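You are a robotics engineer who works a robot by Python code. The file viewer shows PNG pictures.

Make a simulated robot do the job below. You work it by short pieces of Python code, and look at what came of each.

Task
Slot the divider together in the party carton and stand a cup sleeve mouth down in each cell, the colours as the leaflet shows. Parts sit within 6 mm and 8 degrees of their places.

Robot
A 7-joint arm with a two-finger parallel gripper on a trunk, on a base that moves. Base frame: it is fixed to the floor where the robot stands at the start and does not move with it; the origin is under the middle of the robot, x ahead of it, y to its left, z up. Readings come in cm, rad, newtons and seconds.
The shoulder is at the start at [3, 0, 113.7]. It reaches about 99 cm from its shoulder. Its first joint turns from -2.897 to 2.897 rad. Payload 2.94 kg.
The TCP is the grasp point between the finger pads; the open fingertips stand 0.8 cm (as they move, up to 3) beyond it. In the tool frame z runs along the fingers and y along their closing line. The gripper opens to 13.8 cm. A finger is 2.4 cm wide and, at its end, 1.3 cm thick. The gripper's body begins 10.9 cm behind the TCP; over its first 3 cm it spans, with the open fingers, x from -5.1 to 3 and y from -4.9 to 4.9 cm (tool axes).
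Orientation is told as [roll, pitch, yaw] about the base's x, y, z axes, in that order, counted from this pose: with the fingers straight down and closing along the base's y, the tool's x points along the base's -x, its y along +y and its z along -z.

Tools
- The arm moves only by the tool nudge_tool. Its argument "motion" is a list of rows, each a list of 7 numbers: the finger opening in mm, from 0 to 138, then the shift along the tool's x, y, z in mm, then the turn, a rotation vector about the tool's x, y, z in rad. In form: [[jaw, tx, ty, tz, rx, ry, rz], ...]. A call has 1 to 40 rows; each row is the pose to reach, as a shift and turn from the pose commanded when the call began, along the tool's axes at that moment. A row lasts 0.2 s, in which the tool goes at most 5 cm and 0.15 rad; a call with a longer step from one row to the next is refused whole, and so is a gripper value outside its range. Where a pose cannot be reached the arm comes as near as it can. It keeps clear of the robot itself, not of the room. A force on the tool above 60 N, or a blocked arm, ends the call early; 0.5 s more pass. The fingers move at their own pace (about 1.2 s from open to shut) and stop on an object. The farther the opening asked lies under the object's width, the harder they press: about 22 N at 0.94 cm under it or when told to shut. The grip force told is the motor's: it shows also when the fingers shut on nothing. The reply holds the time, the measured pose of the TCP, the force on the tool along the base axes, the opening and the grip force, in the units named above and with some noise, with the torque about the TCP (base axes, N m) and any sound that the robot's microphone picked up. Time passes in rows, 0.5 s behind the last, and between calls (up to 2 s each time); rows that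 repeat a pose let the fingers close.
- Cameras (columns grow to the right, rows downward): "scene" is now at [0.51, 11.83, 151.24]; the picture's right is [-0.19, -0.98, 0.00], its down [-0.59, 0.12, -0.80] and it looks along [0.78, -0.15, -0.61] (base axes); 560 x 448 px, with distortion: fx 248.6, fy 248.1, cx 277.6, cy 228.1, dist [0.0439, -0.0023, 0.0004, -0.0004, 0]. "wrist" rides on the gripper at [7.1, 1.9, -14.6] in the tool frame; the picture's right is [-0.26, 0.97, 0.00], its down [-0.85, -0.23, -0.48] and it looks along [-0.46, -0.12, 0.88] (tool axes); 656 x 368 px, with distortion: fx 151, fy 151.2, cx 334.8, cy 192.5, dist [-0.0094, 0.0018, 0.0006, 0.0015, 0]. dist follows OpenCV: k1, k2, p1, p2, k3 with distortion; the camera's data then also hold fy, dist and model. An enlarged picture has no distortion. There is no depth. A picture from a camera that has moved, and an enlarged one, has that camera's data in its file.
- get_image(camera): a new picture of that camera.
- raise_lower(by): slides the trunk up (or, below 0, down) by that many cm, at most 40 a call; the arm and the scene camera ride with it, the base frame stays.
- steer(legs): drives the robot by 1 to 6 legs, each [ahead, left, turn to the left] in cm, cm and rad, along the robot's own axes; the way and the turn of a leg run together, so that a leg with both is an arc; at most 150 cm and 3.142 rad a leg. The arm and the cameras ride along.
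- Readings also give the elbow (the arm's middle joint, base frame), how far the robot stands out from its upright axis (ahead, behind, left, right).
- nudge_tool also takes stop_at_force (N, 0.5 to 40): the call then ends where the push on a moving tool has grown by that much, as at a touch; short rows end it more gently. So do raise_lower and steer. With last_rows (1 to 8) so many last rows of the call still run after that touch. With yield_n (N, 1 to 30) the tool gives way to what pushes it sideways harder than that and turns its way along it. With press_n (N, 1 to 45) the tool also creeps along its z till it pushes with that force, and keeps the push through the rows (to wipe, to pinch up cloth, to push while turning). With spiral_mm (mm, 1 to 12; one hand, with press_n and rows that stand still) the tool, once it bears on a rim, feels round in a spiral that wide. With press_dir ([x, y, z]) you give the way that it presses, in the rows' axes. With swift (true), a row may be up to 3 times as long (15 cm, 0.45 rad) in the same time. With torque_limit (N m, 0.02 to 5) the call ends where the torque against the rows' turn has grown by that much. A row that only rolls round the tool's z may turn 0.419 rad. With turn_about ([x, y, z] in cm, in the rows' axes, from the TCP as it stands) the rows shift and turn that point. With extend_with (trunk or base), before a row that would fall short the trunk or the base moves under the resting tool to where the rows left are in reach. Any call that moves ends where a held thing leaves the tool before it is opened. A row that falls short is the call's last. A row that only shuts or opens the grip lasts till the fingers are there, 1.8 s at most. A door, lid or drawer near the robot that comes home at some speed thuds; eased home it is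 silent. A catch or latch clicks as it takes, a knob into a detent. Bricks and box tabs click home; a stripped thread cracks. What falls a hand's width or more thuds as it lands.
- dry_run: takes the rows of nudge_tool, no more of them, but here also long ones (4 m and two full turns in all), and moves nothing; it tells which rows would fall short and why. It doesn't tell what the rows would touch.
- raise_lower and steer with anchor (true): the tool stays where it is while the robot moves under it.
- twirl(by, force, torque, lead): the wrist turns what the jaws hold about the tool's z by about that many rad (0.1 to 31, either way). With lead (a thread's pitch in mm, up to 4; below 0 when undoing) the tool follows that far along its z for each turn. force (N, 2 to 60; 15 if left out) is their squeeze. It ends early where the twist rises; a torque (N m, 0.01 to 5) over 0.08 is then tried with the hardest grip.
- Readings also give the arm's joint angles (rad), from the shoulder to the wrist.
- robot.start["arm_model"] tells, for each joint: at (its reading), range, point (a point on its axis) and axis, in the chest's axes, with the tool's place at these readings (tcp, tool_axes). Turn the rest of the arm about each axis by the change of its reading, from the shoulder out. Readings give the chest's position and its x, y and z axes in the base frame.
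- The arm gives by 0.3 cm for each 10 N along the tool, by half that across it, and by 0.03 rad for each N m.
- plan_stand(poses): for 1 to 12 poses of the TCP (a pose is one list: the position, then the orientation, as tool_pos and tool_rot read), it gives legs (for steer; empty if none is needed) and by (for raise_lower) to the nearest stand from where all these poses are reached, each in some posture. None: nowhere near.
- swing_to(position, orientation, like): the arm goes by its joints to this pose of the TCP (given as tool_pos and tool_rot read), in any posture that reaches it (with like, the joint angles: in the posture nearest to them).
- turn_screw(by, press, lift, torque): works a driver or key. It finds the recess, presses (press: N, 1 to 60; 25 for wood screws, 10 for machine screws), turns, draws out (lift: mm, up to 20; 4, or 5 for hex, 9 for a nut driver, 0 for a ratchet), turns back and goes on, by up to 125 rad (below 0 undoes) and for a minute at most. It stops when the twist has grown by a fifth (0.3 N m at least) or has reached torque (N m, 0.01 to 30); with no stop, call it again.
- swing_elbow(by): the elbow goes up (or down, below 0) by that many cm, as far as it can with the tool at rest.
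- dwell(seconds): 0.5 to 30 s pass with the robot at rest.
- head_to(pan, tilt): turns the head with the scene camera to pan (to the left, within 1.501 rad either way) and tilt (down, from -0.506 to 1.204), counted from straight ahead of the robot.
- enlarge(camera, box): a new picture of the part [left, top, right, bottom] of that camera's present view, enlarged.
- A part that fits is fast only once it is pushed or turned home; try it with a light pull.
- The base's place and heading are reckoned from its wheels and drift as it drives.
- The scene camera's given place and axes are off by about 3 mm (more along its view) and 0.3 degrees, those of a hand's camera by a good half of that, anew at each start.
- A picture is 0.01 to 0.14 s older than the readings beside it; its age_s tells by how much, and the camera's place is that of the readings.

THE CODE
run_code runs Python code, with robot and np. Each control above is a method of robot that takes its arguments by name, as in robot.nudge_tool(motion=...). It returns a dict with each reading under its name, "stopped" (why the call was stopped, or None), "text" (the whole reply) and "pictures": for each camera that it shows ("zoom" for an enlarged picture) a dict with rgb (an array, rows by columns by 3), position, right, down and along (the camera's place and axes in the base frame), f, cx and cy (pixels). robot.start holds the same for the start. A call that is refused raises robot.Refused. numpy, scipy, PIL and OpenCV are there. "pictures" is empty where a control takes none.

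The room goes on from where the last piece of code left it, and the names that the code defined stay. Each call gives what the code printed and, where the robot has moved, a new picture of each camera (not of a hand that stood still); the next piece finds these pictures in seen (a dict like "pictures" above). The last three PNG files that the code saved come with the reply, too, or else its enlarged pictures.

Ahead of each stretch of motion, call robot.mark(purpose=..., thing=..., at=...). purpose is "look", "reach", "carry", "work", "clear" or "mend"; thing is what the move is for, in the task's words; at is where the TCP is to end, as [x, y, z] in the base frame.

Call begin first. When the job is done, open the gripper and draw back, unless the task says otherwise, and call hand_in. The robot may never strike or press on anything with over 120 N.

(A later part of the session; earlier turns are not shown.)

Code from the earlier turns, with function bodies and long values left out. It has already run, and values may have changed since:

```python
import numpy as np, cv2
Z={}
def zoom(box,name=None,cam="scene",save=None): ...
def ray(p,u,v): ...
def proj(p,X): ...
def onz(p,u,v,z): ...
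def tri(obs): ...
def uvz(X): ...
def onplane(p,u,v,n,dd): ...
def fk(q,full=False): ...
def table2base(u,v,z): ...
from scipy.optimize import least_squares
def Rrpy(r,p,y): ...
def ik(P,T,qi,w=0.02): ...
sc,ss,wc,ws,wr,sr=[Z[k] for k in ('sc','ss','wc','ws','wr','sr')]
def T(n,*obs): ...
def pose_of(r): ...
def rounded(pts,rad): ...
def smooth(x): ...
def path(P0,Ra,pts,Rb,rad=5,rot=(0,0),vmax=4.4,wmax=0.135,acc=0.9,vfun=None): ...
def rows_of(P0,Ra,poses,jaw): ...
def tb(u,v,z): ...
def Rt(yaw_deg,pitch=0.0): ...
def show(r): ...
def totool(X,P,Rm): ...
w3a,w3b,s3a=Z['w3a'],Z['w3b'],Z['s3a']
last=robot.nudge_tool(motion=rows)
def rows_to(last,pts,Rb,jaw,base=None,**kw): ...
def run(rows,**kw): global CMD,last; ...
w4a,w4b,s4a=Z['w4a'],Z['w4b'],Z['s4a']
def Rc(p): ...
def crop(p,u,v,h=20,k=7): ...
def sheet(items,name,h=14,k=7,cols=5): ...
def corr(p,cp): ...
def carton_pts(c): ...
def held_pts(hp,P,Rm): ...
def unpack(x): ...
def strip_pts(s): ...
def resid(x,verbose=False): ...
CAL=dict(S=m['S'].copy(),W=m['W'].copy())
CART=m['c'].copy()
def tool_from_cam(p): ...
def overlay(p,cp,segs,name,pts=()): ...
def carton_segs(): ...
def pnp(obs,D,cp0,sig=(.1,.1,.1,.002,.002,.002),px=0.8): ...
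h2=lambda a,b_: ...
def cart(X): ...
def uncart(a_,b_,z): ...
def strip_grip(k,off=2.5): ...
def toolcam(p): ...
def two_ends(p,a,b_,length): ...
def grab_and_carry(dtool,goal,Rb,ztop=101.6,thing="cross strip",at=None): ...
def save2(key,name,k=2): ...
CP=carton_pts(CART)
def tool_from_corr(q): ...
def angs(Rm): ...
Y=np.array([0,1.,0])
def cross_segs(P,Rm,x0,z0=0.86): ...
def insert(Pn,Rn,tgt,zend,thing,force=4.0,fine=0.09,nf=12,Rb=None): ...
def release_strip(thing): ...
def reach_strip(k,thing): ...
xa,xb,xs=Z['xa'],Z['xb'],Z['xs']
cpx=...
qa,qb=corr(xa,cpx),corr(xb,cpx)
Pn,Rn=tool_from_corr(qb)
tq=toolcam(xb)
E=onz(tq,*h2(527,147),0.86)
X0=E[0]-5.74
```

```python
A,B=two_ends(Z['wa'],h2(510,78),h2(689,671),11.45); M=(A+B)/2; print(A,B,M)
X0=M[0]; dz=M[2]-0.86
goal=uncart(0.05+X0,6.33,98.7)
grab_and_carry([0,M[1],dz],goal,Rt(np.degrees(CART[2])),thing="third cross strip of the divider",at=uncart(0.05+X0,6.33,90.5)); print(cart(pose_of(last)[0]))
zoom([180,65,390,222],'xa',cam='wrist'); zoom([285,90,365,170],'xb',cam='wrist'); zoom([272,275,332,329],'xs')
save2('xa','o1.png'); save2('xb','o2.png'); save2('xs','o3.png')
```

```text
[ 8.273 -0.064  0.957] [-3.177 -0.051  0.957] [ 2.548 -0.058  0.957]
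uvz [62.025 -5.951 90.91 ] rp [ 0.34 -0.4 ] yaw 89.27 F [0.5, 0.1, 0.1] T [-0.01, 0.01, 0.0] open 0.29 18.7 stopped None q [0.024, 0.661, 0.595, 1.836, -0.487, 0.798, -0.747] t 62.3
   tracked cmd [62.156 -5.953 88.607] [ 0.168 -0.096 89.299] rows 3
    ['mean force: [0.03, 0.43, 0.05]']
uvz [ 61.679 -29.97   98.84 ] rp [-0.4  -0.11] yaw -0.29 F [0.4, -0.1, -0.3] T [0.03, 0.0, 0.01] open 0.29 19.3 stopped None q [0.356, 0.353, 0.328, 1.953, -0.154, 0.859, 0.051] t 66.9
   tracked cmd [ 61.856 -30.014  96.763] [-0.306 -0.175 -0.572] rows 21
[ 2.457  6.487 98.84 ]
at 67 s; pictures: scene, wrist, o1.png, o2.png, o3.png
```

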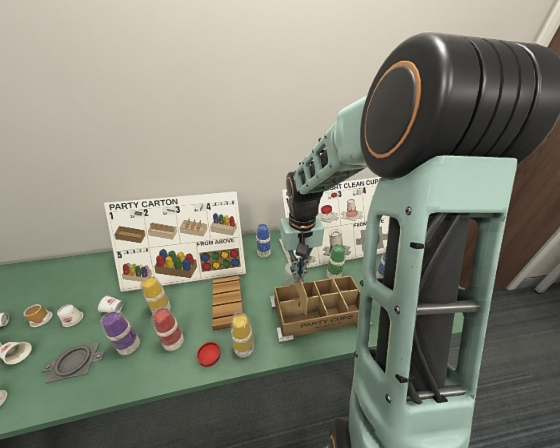

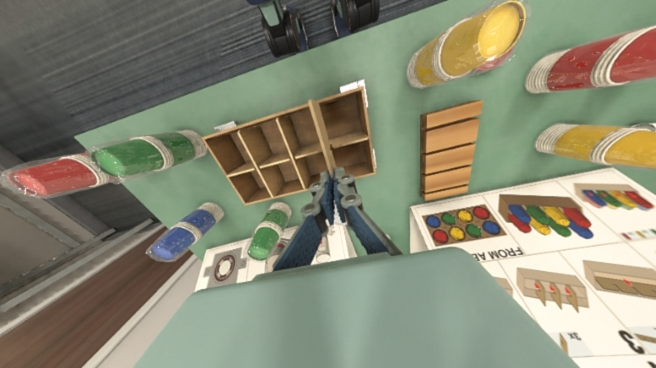

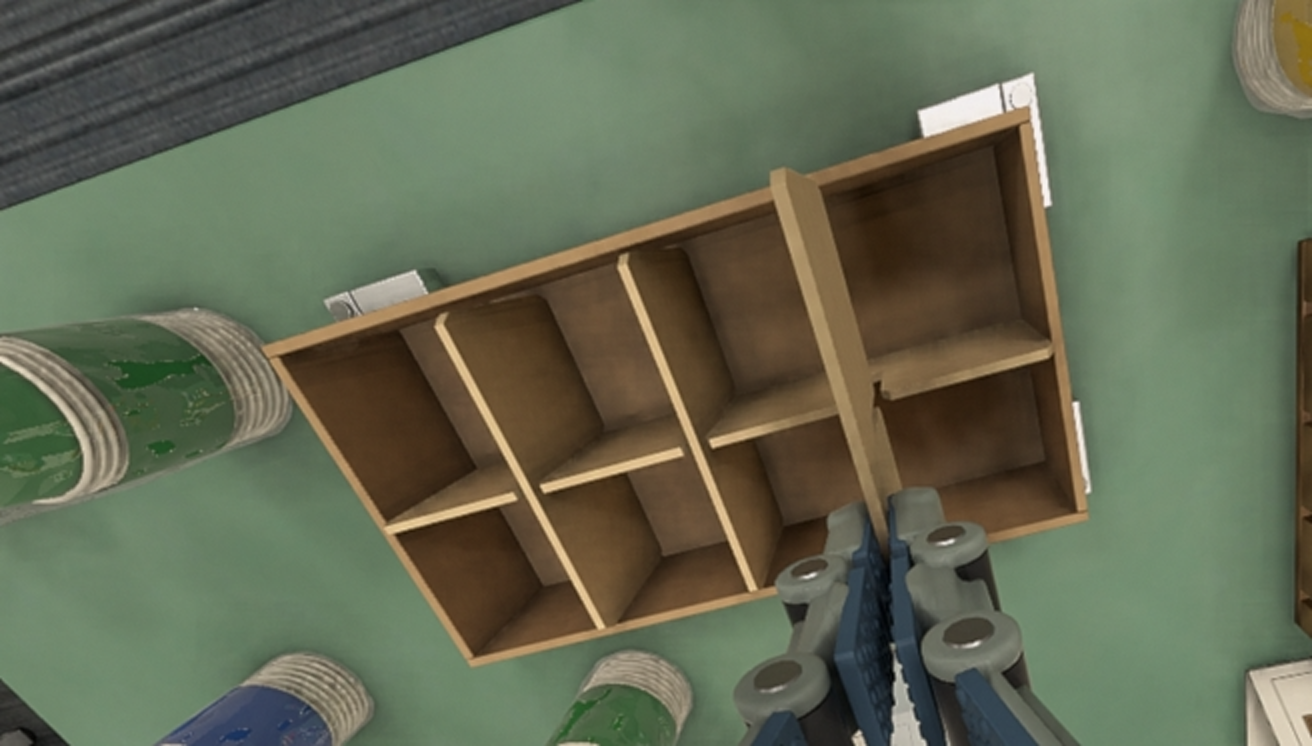

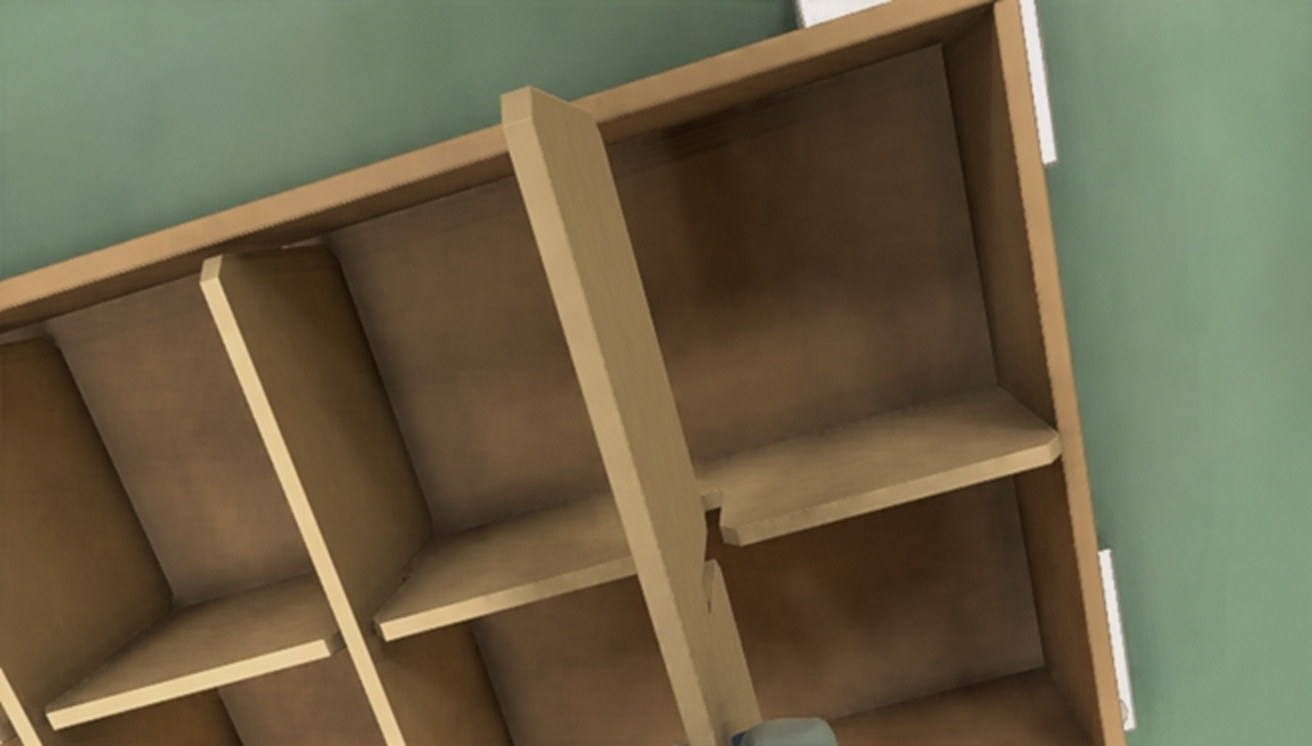

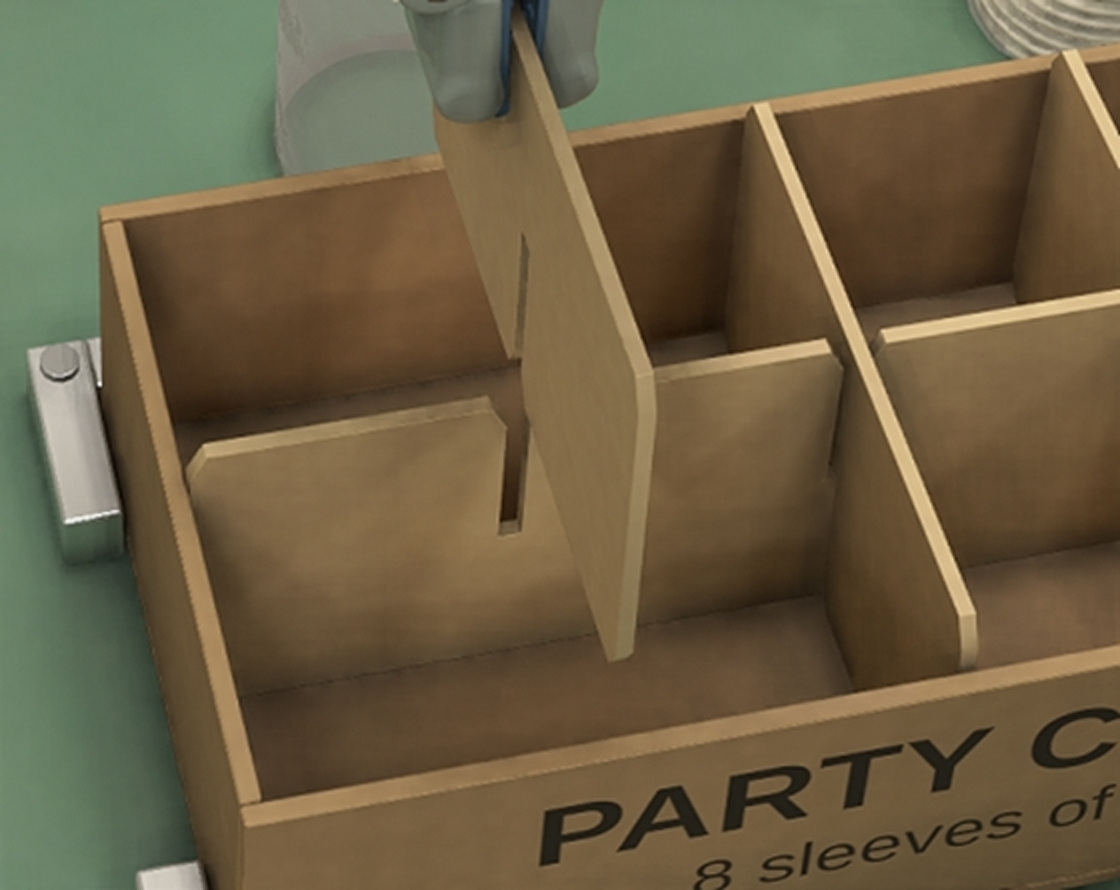

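```python
xa,xb,xs=Z['xa'],Z['xb'],Z['xs']
cpx=pnp([(xa,n,*h2(*uv)) for n,uv in dict(oFR=(261,347),oFL=(1027,107),oBL=(1088,518),oBR=(470,667)).items()]+[(xb,'fFL',*h2(941,43)),(xb,'fBL',*h2(1044,666))],CP,CAL['W'])
qa,qb=corr(xa,cpx),corr(xb,cpx)
for q,uv in [(qa,(390,528)),(qa,(515,497)),(qa,(543,488)),(qb,(328,647)),(qb,(386,632)),(qb,(738,536)),(qb,(1050,456))]: print('top',cart(onz(q,*h2(*uv),89.6)))
for q,uv in [(qa,(440,326)),(qa,(602,627)),(qa,(622,266)),(qa,(753,589))]: print('cross',cart(onz(q,*h2(*uv),89.6)))
Pn,Rn=tool_from_corr(qb); print('tcp',cart(Pn),angs(Rn),' reading',cart(pose_of(last)[0]),angs(pose_of(last)[1]))
tq=toolcam(xb); E=onz(tq,*h2(517,122),0.86); print('top near end',E)
X0=E[0]-5.74
print('slot mouth',cart(Pn+Rn@[X0,E[1],8.15]))
CPX3=cpx.copy(); WX3=seen['wrist']
zoom([400,0,656,180],'x3l',cam='wrist'); zoom([0,120,300,280],'x3r',cam='wrist'); zoom([240,215,285,265],'sb1')
save2('x3l','o1.png'); save2('x3r','o2.png'); save2('sb1','o3.png')
```

```text
pnp [ 0.     0.077 -0.066  0.    -0.    -0.002] res [-0.5  0.7  1.1 -0.2  0.1  1.   0.3 -0.1 -0.4  0.1 -0.  -0.6]
top [  0.045 -11.776  89.6  ]
top [ 0.135 -6.791 89.6  ]
top [ 0.086 -5.669 89.6  ]
top [ 0.118 -0.395 89.6  ]
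top [ 0.128  0.677 89.6  ]
top [ 0.108  6.968 89.6  ]
top [ 0.17  12.193 89.6  ]
cross [-5.575 -6.212 89.6  ]
cross [ 5.802 -6.203 89.6  ]
cross [-5.677  0.09  89.6  ]
cross [ 5.727  0.083 89.6  ]
tcp [ 2.427  6.515 98.816] [-0.416 -0.053  0.208]  reading [ 2.457  6.487 98.84 ] [-0.401 -0.115  0.317]
top near end [8.285 0.004 0.86 ]
slot mouth [-0.11   6.45  90.664]
at 67 s; pictures: o1.png, o2.png, o3.png
```

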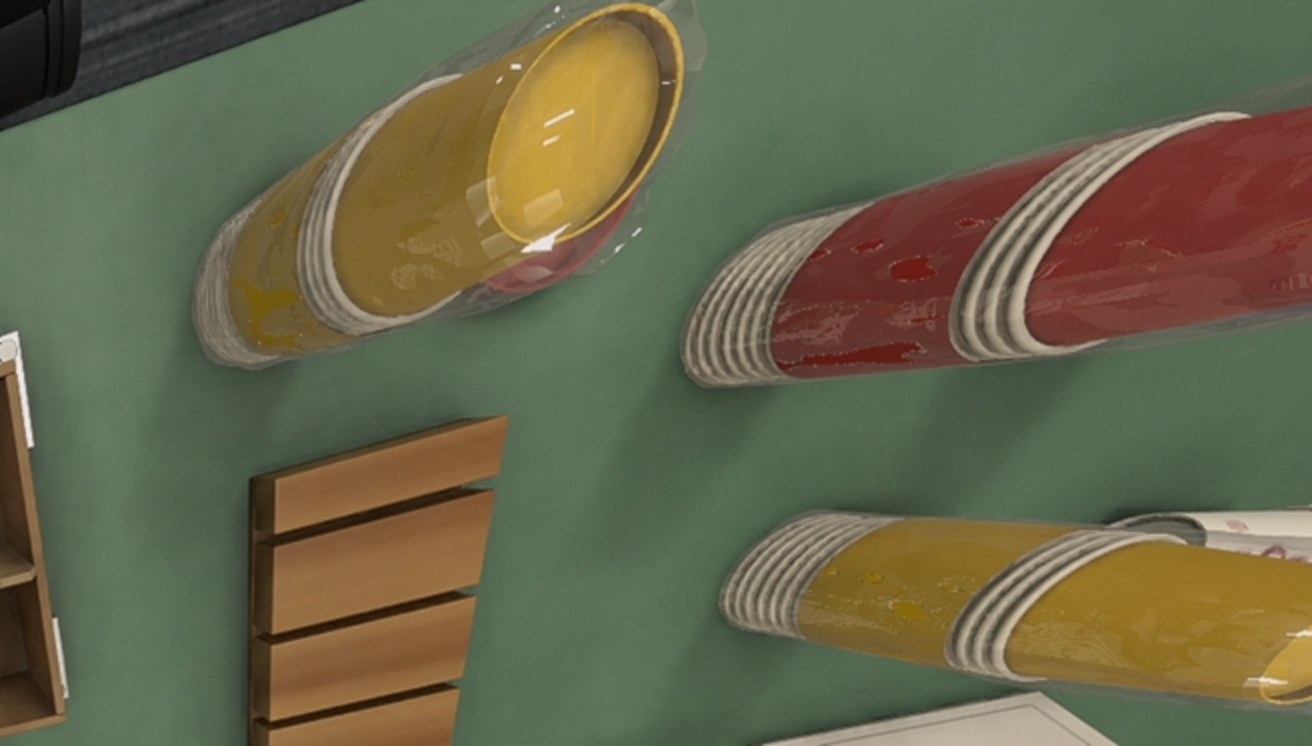

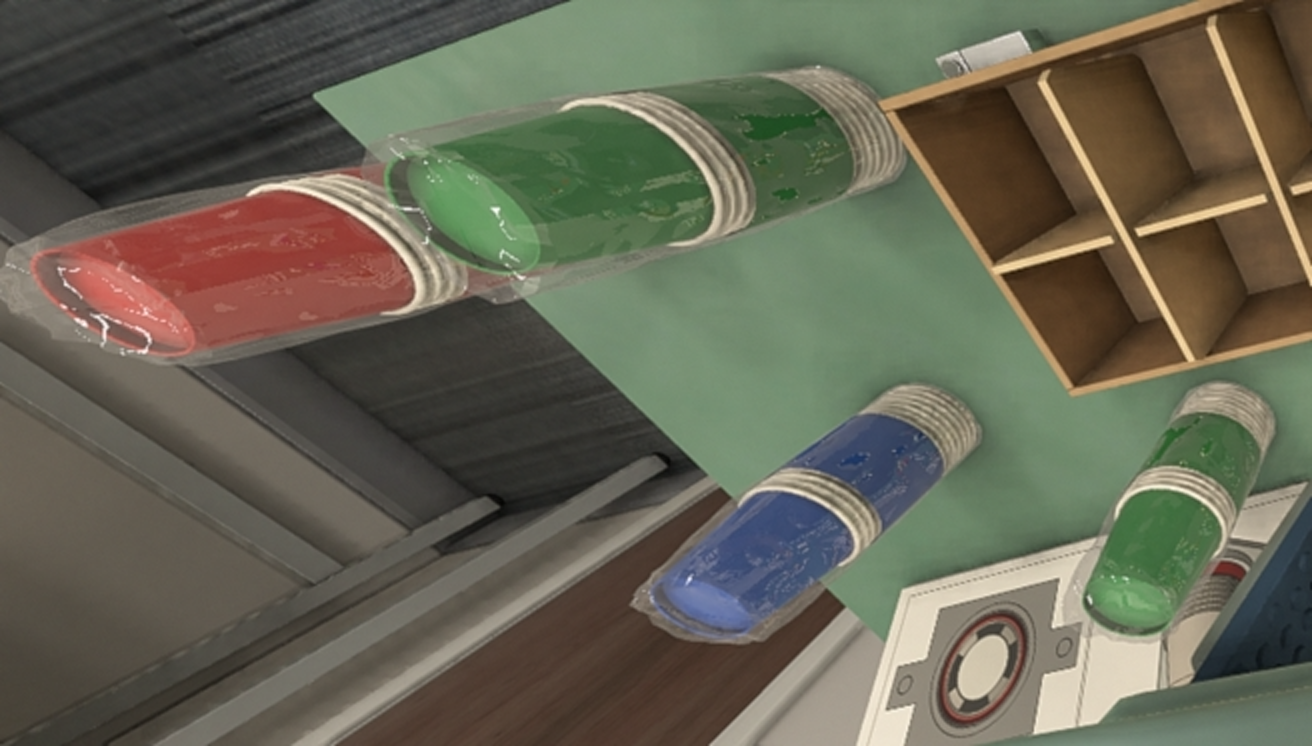

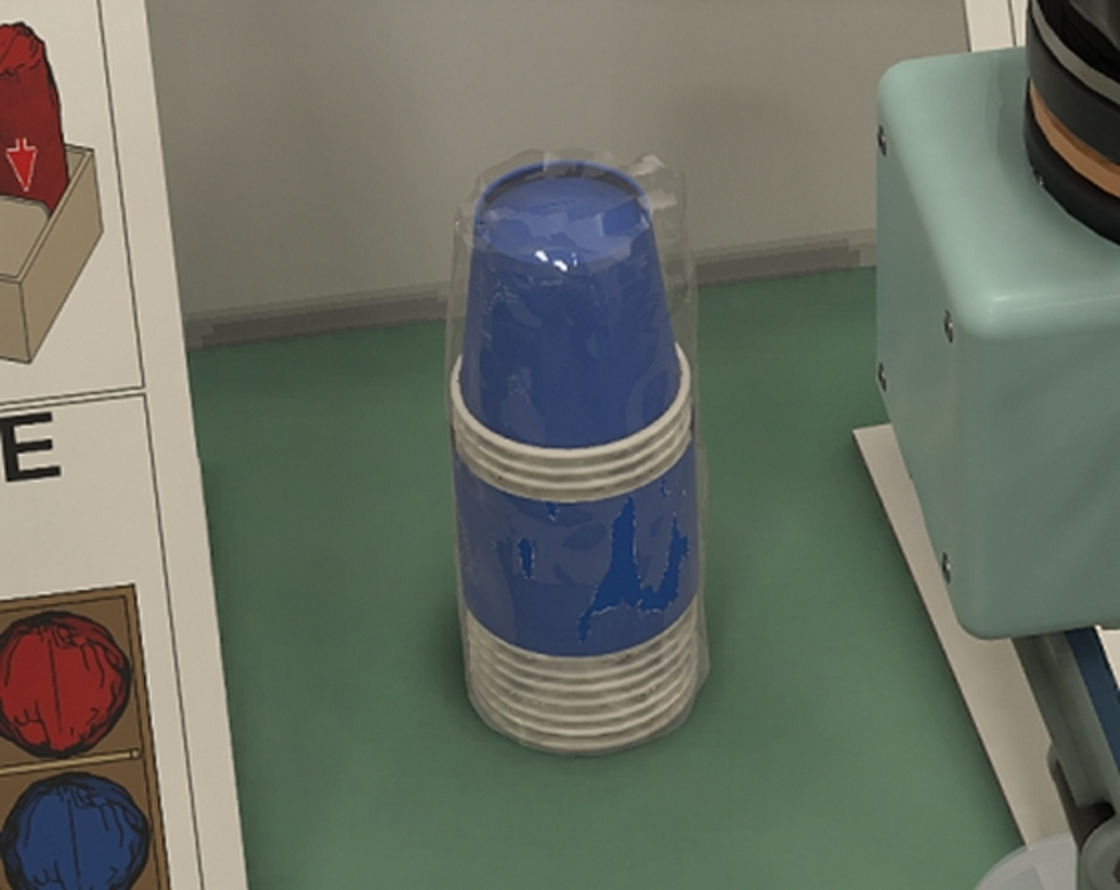

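```python
insert(Pn,Rn,(2.61,6.43),90.5,"third cross strip of the divider")
zoom([268,262,378,345],'xs'); save2('xs','o2.png')
```

```text
uvz [ 61.878 -30.038  90.72 ] rp [ 0.17 -0.29] yaw -0.74 F [0.0, 0.5, 0.0] T [0.04, -0.02, -0.03] open 0.29 18.8 stopped stopped in row 19: the force on the tool changed by as much as was asked; the commanded pose now lies on the row's line, as far along as the tool got q [0.312, 0.51, 0.276, 2.005, -0.213, 0.651, 0.103] t 72.3
   tracked cmd [ 62.056 -30.083  87.867] [ 0.11  -0.122 -0.78 ] rows 24
    ["stopped in row 19: the force on the tool changed by as much as was asked; the commanded pose now lies on the row's line, as far along as the tool got"]
cart [ 2.656  6.422 90.72 ] [ 0.172 -0.286 -0.141]
at 72 s; pictures: scene, wrist, o2.png
```

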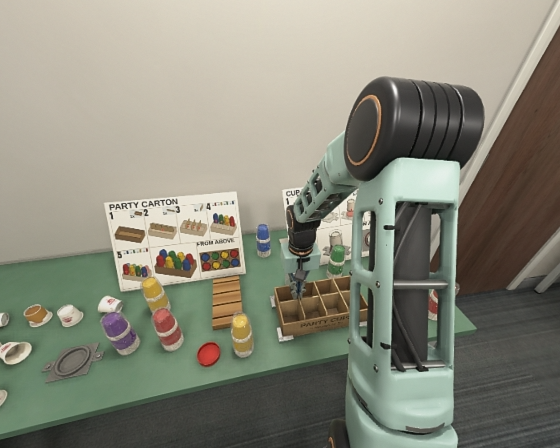

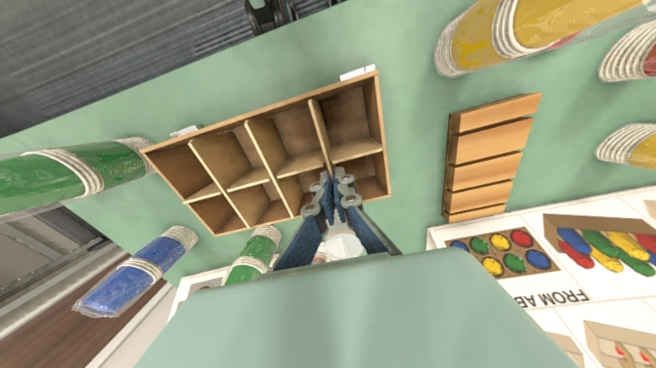

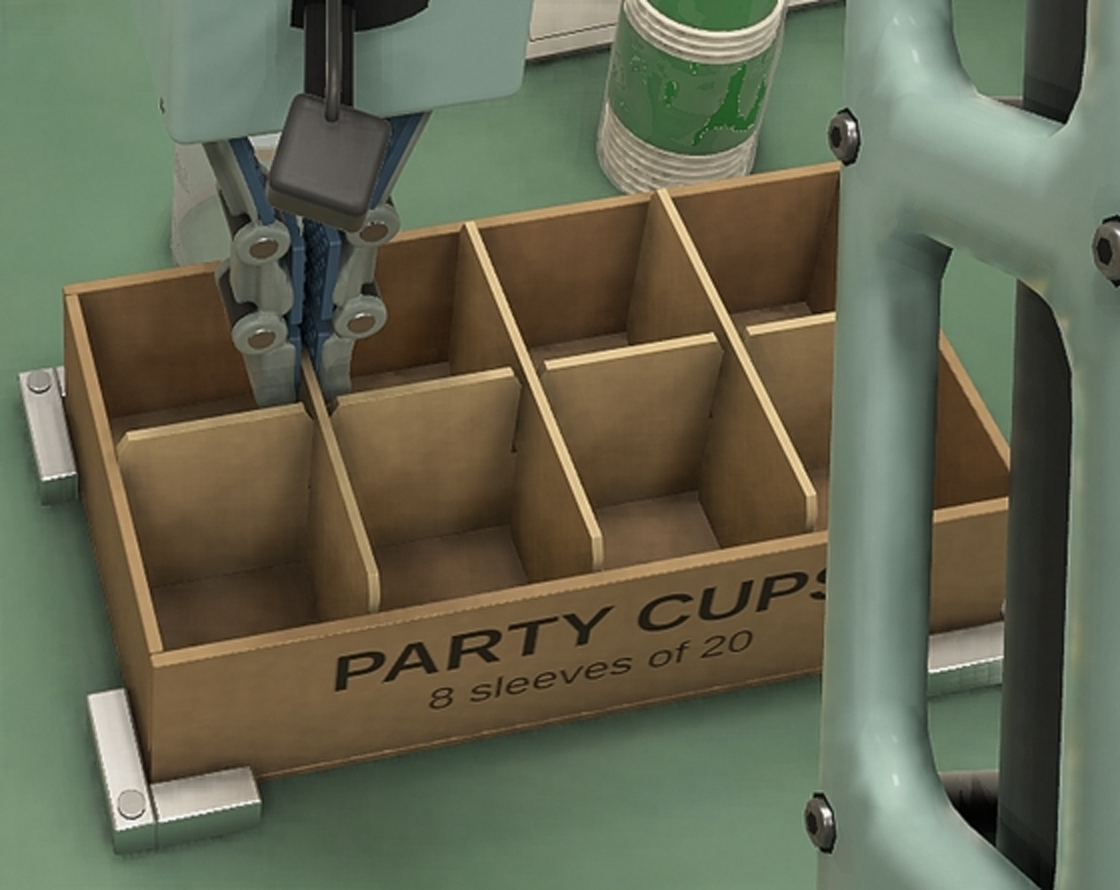

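```python
x3l,x3r=corr(Z['x3l'],CPX3),corr(Z['x3r'],CPX3)
cS=lambda k: corr(Z[k],CAL['S'])
H2=lambda L:[h2(*a) for a in L]
RING={
'y1':[(x3l,H2([(488,180),(500,120),(540,58),(590,18),(635,5),(670,25),(682,70),(665,135),(620,200),(570,236),(530,243),(498,220)])),(cS('s_y1'),[(195,148),(297,135),(248,96),(246,187),(210,110),(282,108),(208,176),(285,168)])],
'g1':[(x3r,H2([(387,175),(412,153),(470,168),(520,210),(540,250),(515,273),(460,260),(410,222)])),(cS('sr'),[(192,245),(222,226),(262,260),(235,279)]),(corr(wr,CAL['W']),[(313,130),(341,103),(372,128),(345,157)])],
'r2':[(x3r,H2([(33,262),(55,251),(120,270),(175,305),(194,342),(170,356),(100,335),(48,292)])),(corr(wr,CAL['W']),[(123,172),(155,146),(181,165),(150,194)])],
'b2':[(x3r,H2([(652,595),(675,574),(730,590),(755,620),(735,636),(680,625)])),(cS('sr'),[(150,46),(175,32),(210,58),(186,70)]),(corr(wr,CAL['W']),[(277,318),(300,298),(324,315),(302,335)])],
'g2':[(x3r,H2([(1084,598),(1115,572),(1178,603),(1140,635),(1100,622)])),(cS('s_back'),[(455,187),(480,171),(510,190),(484,206)]),(corr(wr,CAL['W']),[(494,318),(515,301),(539,314),(518,333)])],
'b1':[(cS('sb1'),H2([(476,215),(510,174),(565,161),(620,175),(650,212),(615,250),(560,262),(500,248)]))],
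'r1':[(cS('s_left'),[(223,240),(255,201),(298,222),(265,263)])],
'y2':[(cS('s_left'),[(167,78),(197,45),(233,62),(200,96)])]}
names=list(RING)
def rs(x):
    out=[]
    for i,n in enumerate(names):
        for q,L in RING[n]:
            for uv in L:
                X=onz(q,*uv,x[0]); out.append((np.linalg.norm(uvz(X)[:2]-x[2+2*i:4+2*i])-x[1])/0.05)
    return out
init={'y1':(52.5,-12.4),'g1':(52.4,-57.6),'r2':(52,-71),'b2':(68.5,-64.5),'g2':(73.5,-47.5),'b1':(90,-24),'r1':(58.5,7),'y2':(70.4,12.3)}
s=least_squares(rs,np.r_[95,1.8,np.concatenate([init[n] for n in names])],loss='soft_l1'); print(s.x[:2],np.abs(s.fun).max()*.05,np.std(s.fun)*.05)
ZTOP,RTOP=s.x[:2]; SL={n:s.x[2+2*i:4+2*i] for i,n in enumerate(names)}; print(SL)
def circ(c,r_,z,col=(0,255,255),n=24):
    a=np.linspace(0,2*np.pi,n+1); X=[np.array([c[0]+r_*np.cos(t),c[1]+r_*np.sin(t),z]) for t in a]
    return [(X[i],X[i+1],col) for i in range(n)]
def sleeve_segs(n):
    c=tb(*SL[n],0); return circ(c,RTOP,ZTOP)+circ(c,2.6,89.0,(255,0,255))+circ(c,2.6,82.1,(255,0,0))
overlay(Z['sb1'],CAL['S'],sleeve_segs('b1'),'o1.png'); overlay(Z['x3l'],CPX3,sleeve_segs('y1')+sleeve_segs('r1')+sleeve_segs('y2'),'o2.png'); overlay(Z['x3r'],CPX3,sum([sleeve_segs(n) for n in ('g1','r2','b2','g2')],[]),'o3.png')
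```

```text
[95.069  1.833] 0.4621209726059936 0.12241659052528338
{'y1': array([ 52.52 , -12.381]), 'g1': array([ 52.424, -57.508]), 'r2': array([ 51.781, -70.861]), 'b2': array([ 67.926, -64.311]), 'g2': array([ 72.543, -47.25 ]), 'b1': array([ 89.622, -24.134]), 'r1': array([58.506,  6.83 ]), 'y2': array([70.368, 11.882])}
at 72 s; pictures: o1.png, o2.png, o3.png
```

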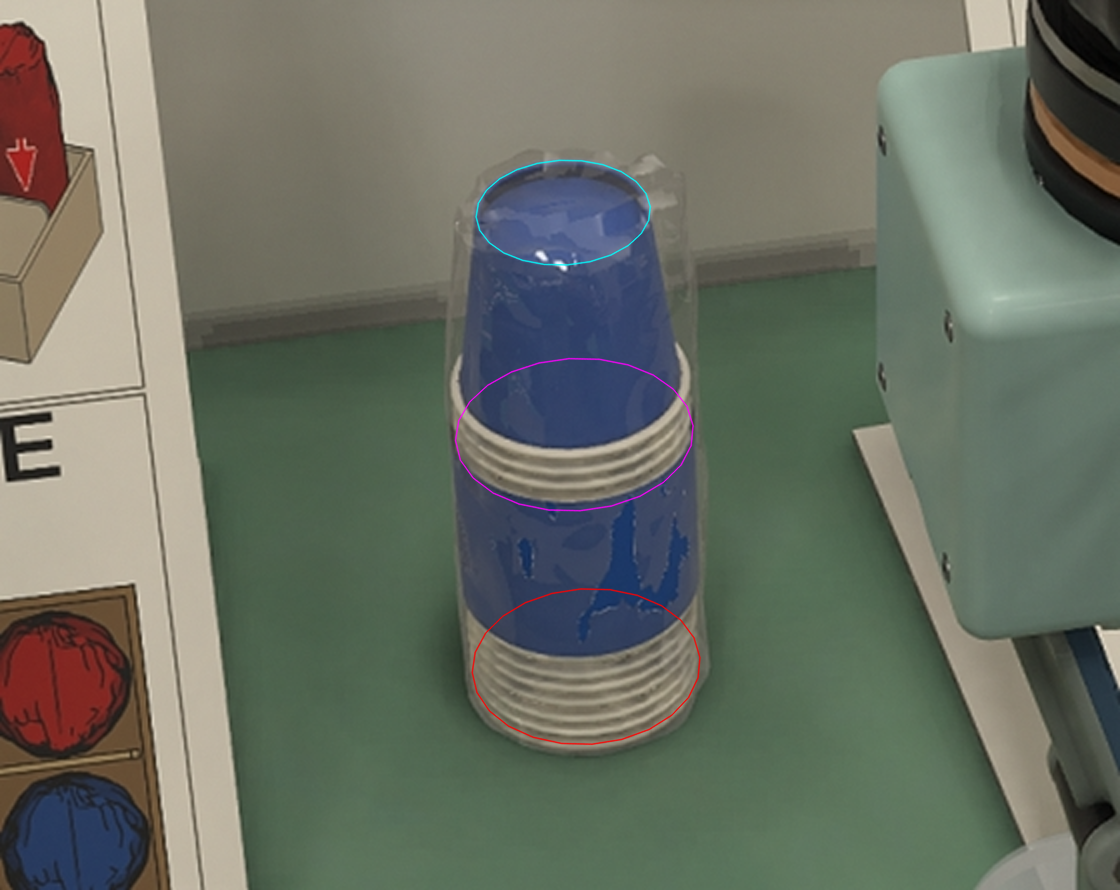

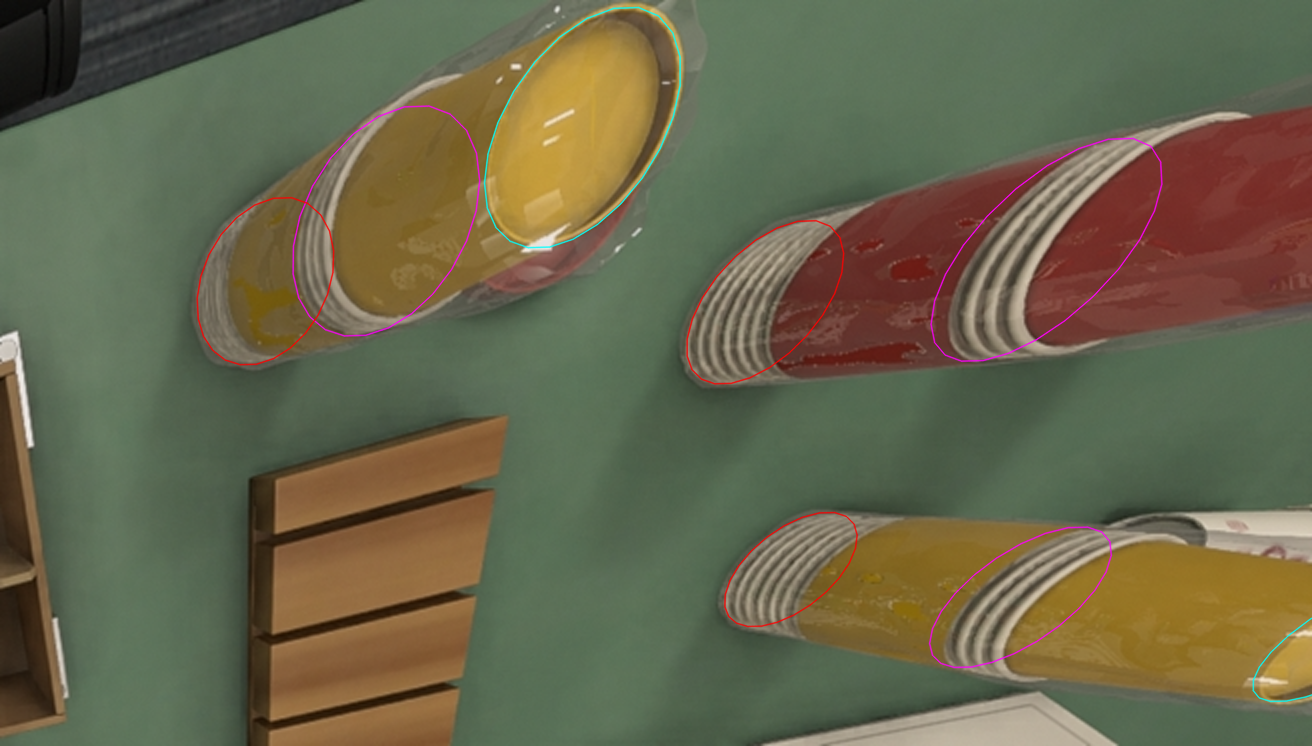

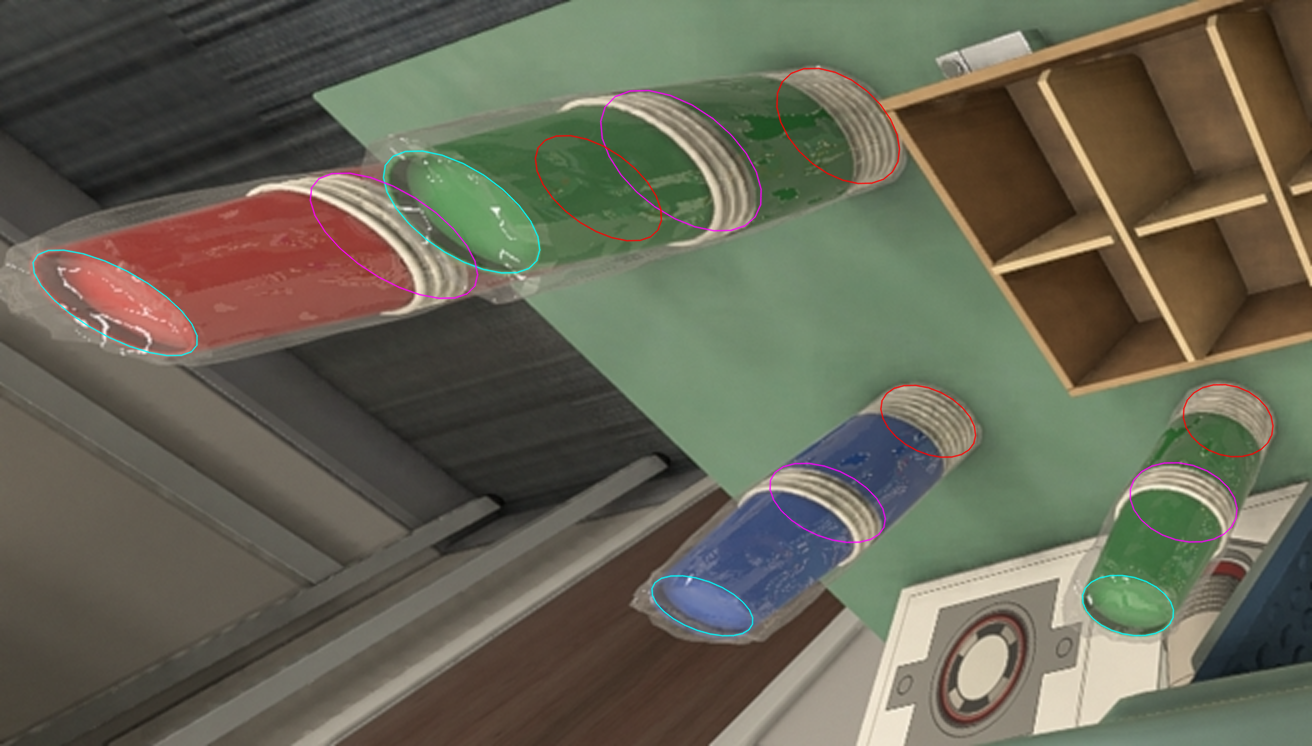

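```python
def grip_pose(n,Rg,zpad=92.5):
    return tb(*SL[n],zpad)-2.3*Rg[:,2]
Rg=Rt(-0.6,-0.25); goal=grip_pose('b1',Rg)
P0,Ra=pose_of(last)
A=P0.copy();A[2]=98.5; B=goal+tb(-3,0,3.8)
ps=path(P0,Ra,[A,B,goal],Rg,rad=[(4,7),(7,4)],rot=(4.5,6),vfun=lambda a,b:min(0.8+0.8*a,0.4+0.45*b))
jaw=[18 if (P[2]<93.8 and i<6) else 70 for i,(P,_) in enumerate(ps)]
rows=rows_of(P0,Ra,ps,jaw)
for (P,_),jw in zip(ps,jaw): print(uvz(P),jw)
print(robot.dry_run(motion=rows)['text'])
T('leaf1 BR',(corr(w3b,CAL['W']),153,176),(corr(w4b,CAL['W']),159,190),(cS('s4a'),391,275))
print(uvz(onz(corr(w3b,CAL['W']),153,176,82.1)))
```

```text
[ 61.878 -30.038  91.206] 18
[ 61.878 -30.038  92.564] 18
[ 61.88  -30.037  94.59 ] 70
[ 62.244 -29.948  96.138] 70
[ 63.291 -29.692  97.316] 70
[ 65.013 -29.272  98.09 ] 70
[ 67.302 -28.712  98.46 ] 70
[ 70.265 -27.987  98.51 ] 70
[ 74.076 -27.056  98.514] 70
[ 77.992 -26.098  98.519] 70
[ 81.148 -25.34   98.455] 70
[ 83.892 -24.748  98.049] 70
[ 86.13  -24.352  97.268] 70
[ 87.576 -24.175  96.355] 70
[ 88.369 -24.129  95.585] 70
[ 88.814 -24.128  95.031] 70
[ 89.053 -24.128  94.728] 70
every row is in reach
leaf1 BR [ 79.08  -15.464  84.117] [0.19, 0.15, 0.33]
[ 79.474 -15.658  82.1  ]
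at 72 s; pictures: scene, wrist
```

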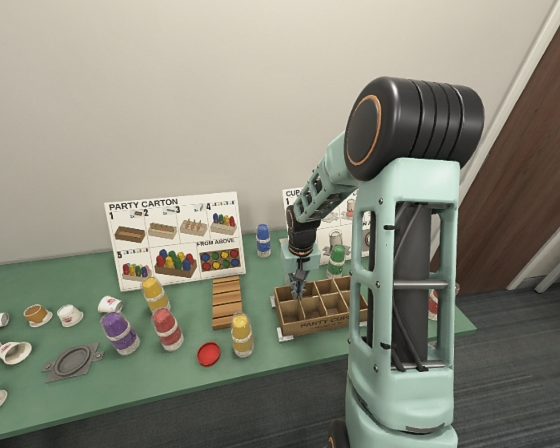

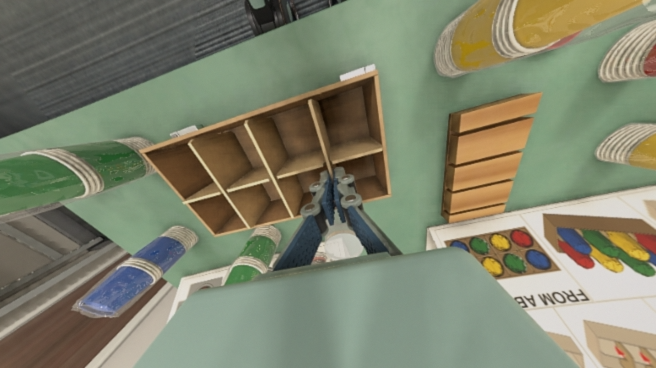

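```python
release_strip("third cross strip of the divider")
robot.mark(purpose="reach",thing="blue cup sleeve",at=[float(x) for x in goal])
run(rows); print(uvz(goal))
zoom([255,105,415,245],'ga',cam='wrist'); zoom([230,195,300,265],'gs'); save2('ga','o1.png'); save2('gs','o2.png')
```

```text
uvz [ 61.878 -30.038  90.72 ] rp [ 0.17 -0.29] yaw -0.74 F [0.1, 0.3, 0.4] T [-0.03, 0.03, 0.01] open 1.81 0.0 stopped None q [0.312, 0.508, 0.276, 2.005, -0.213, 0.651, 0.103] t 73.2
   tracked cmd [ 62.056 -30.083  87.867] [ 0.11  -0.122 -0.78 ] rows 3
    ['mean force: [-0.12, -0.19, 0.01]']
uvz [ 89.    -24.149  94.62 ] rp [ -0.17 -13.98] yaw -0.63 F [1.1, 0.6, 0.0] T [-0.02, 0.03, -0.02] open 6.97 0.0 stopped None q [0.073, 0.944, 0.232, 1.065, -0.257, 0.909, 0.178] t 77.0
   tracked cmd [ 89.247 -24.186  91.791] [ -0.063 -14.16   -0.62 ] rows 17
[ 89.053 -24.128  94.728]
at 77 s; pictures: scene, wrist, o1.png, o2.png
```

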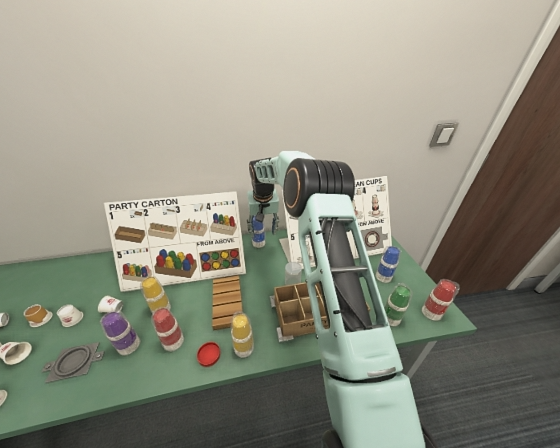

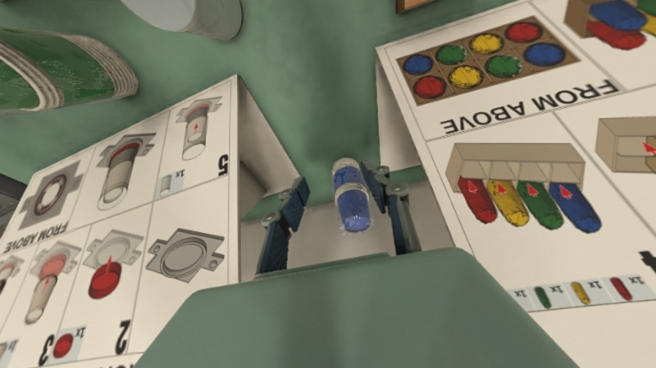

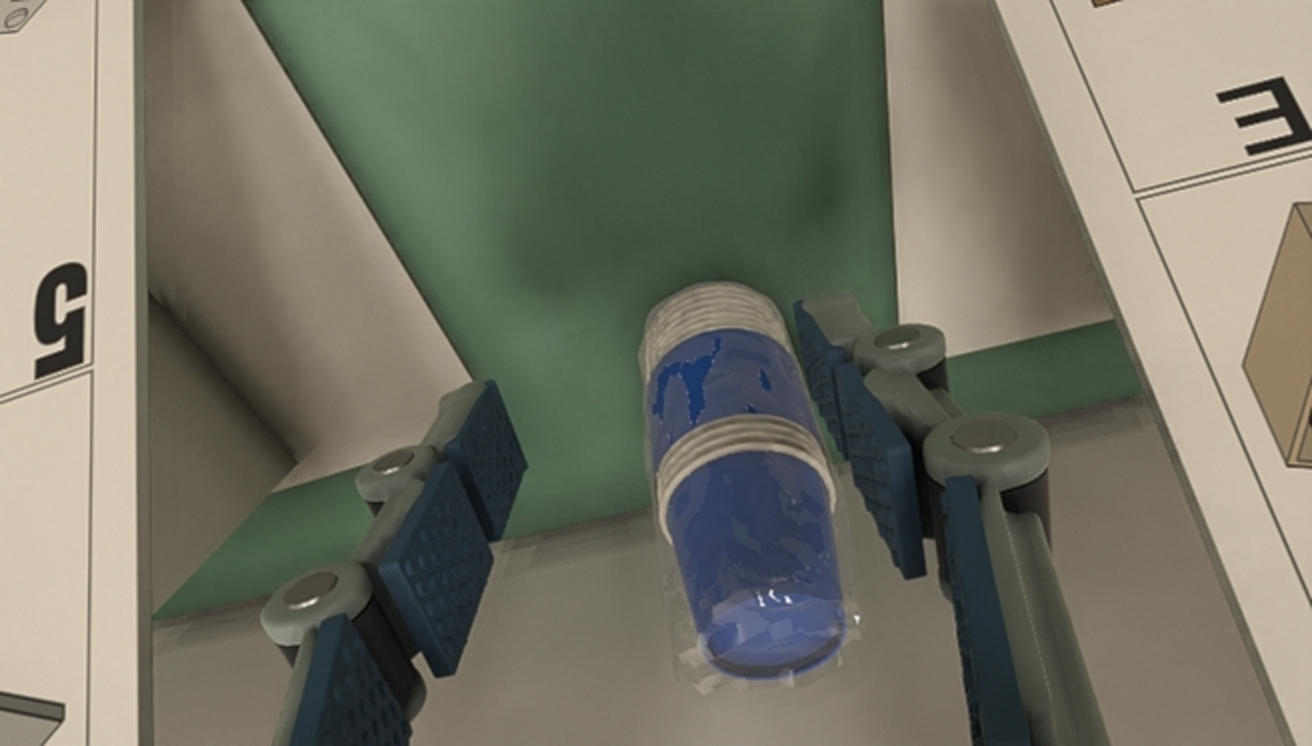

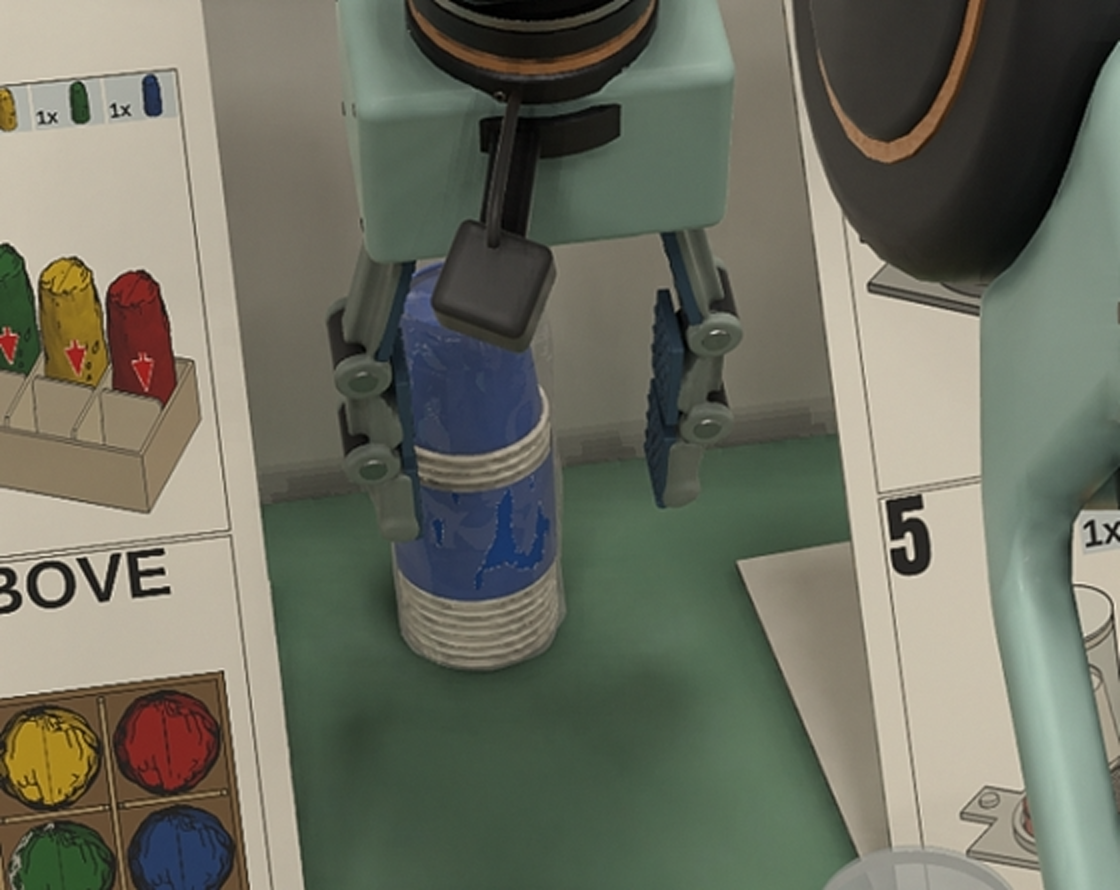

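```python
GA0,GS0=Z['ga'],Z['gs']
print(last['text'])
zoom([305,145,395,240],'ga',cam='wrist'); zoom([230,195,300,265],'gs'); save2('ga','o1.png')
overlay(Z['gs'],CAL['S'],sleeve_segs('b1'),'o2.png')
print(Z['gs']['position'],Z['gs']['along'],Z['sb1']['position'],Z['sb1']['along'])
```

```text
clock: 77.0
tool_pos: [91.64, 10.31, 94.62]
tool_rot: [-0.003, -0.244, 0.366]
wrist_force: [1.1, 0.6, 0.0]
ft_torque: [-0.02, 0.03, -0.02]
opening: 6.97
finger_force: 0.0
joint angles: [0.073, 0.944, 0.232, 1.065, -0.257, 0.909, 0.178]
elbow: [56.1, -7.78, 132.18]
joints allow a turn about the tool's z of: [3.316, -3.491]
trunk travel left (down, up): [-35.7, 9.7]
robot x, y, heading: [23.62, -18.69, 0.367]
stands out: [75.8, 28.3, 28.3, 28.3]
chest position: [23.65, -18.59, 113.66]
chest axes: [[0.9333, 0.359, 0.0], [-0.359, 0.9333, 0.0], [0.0, 0.0, 1.0]]
head pan, tilt: [-0.194, 0.651]
[ 19.85  -7.37 151.22] [ 0.784  0.137 -0.606] [ 19.84  -7.38 151.22] [ 0.784  0.137 -0.606]
at 77 s; pictures: o1.png, o2.png
```

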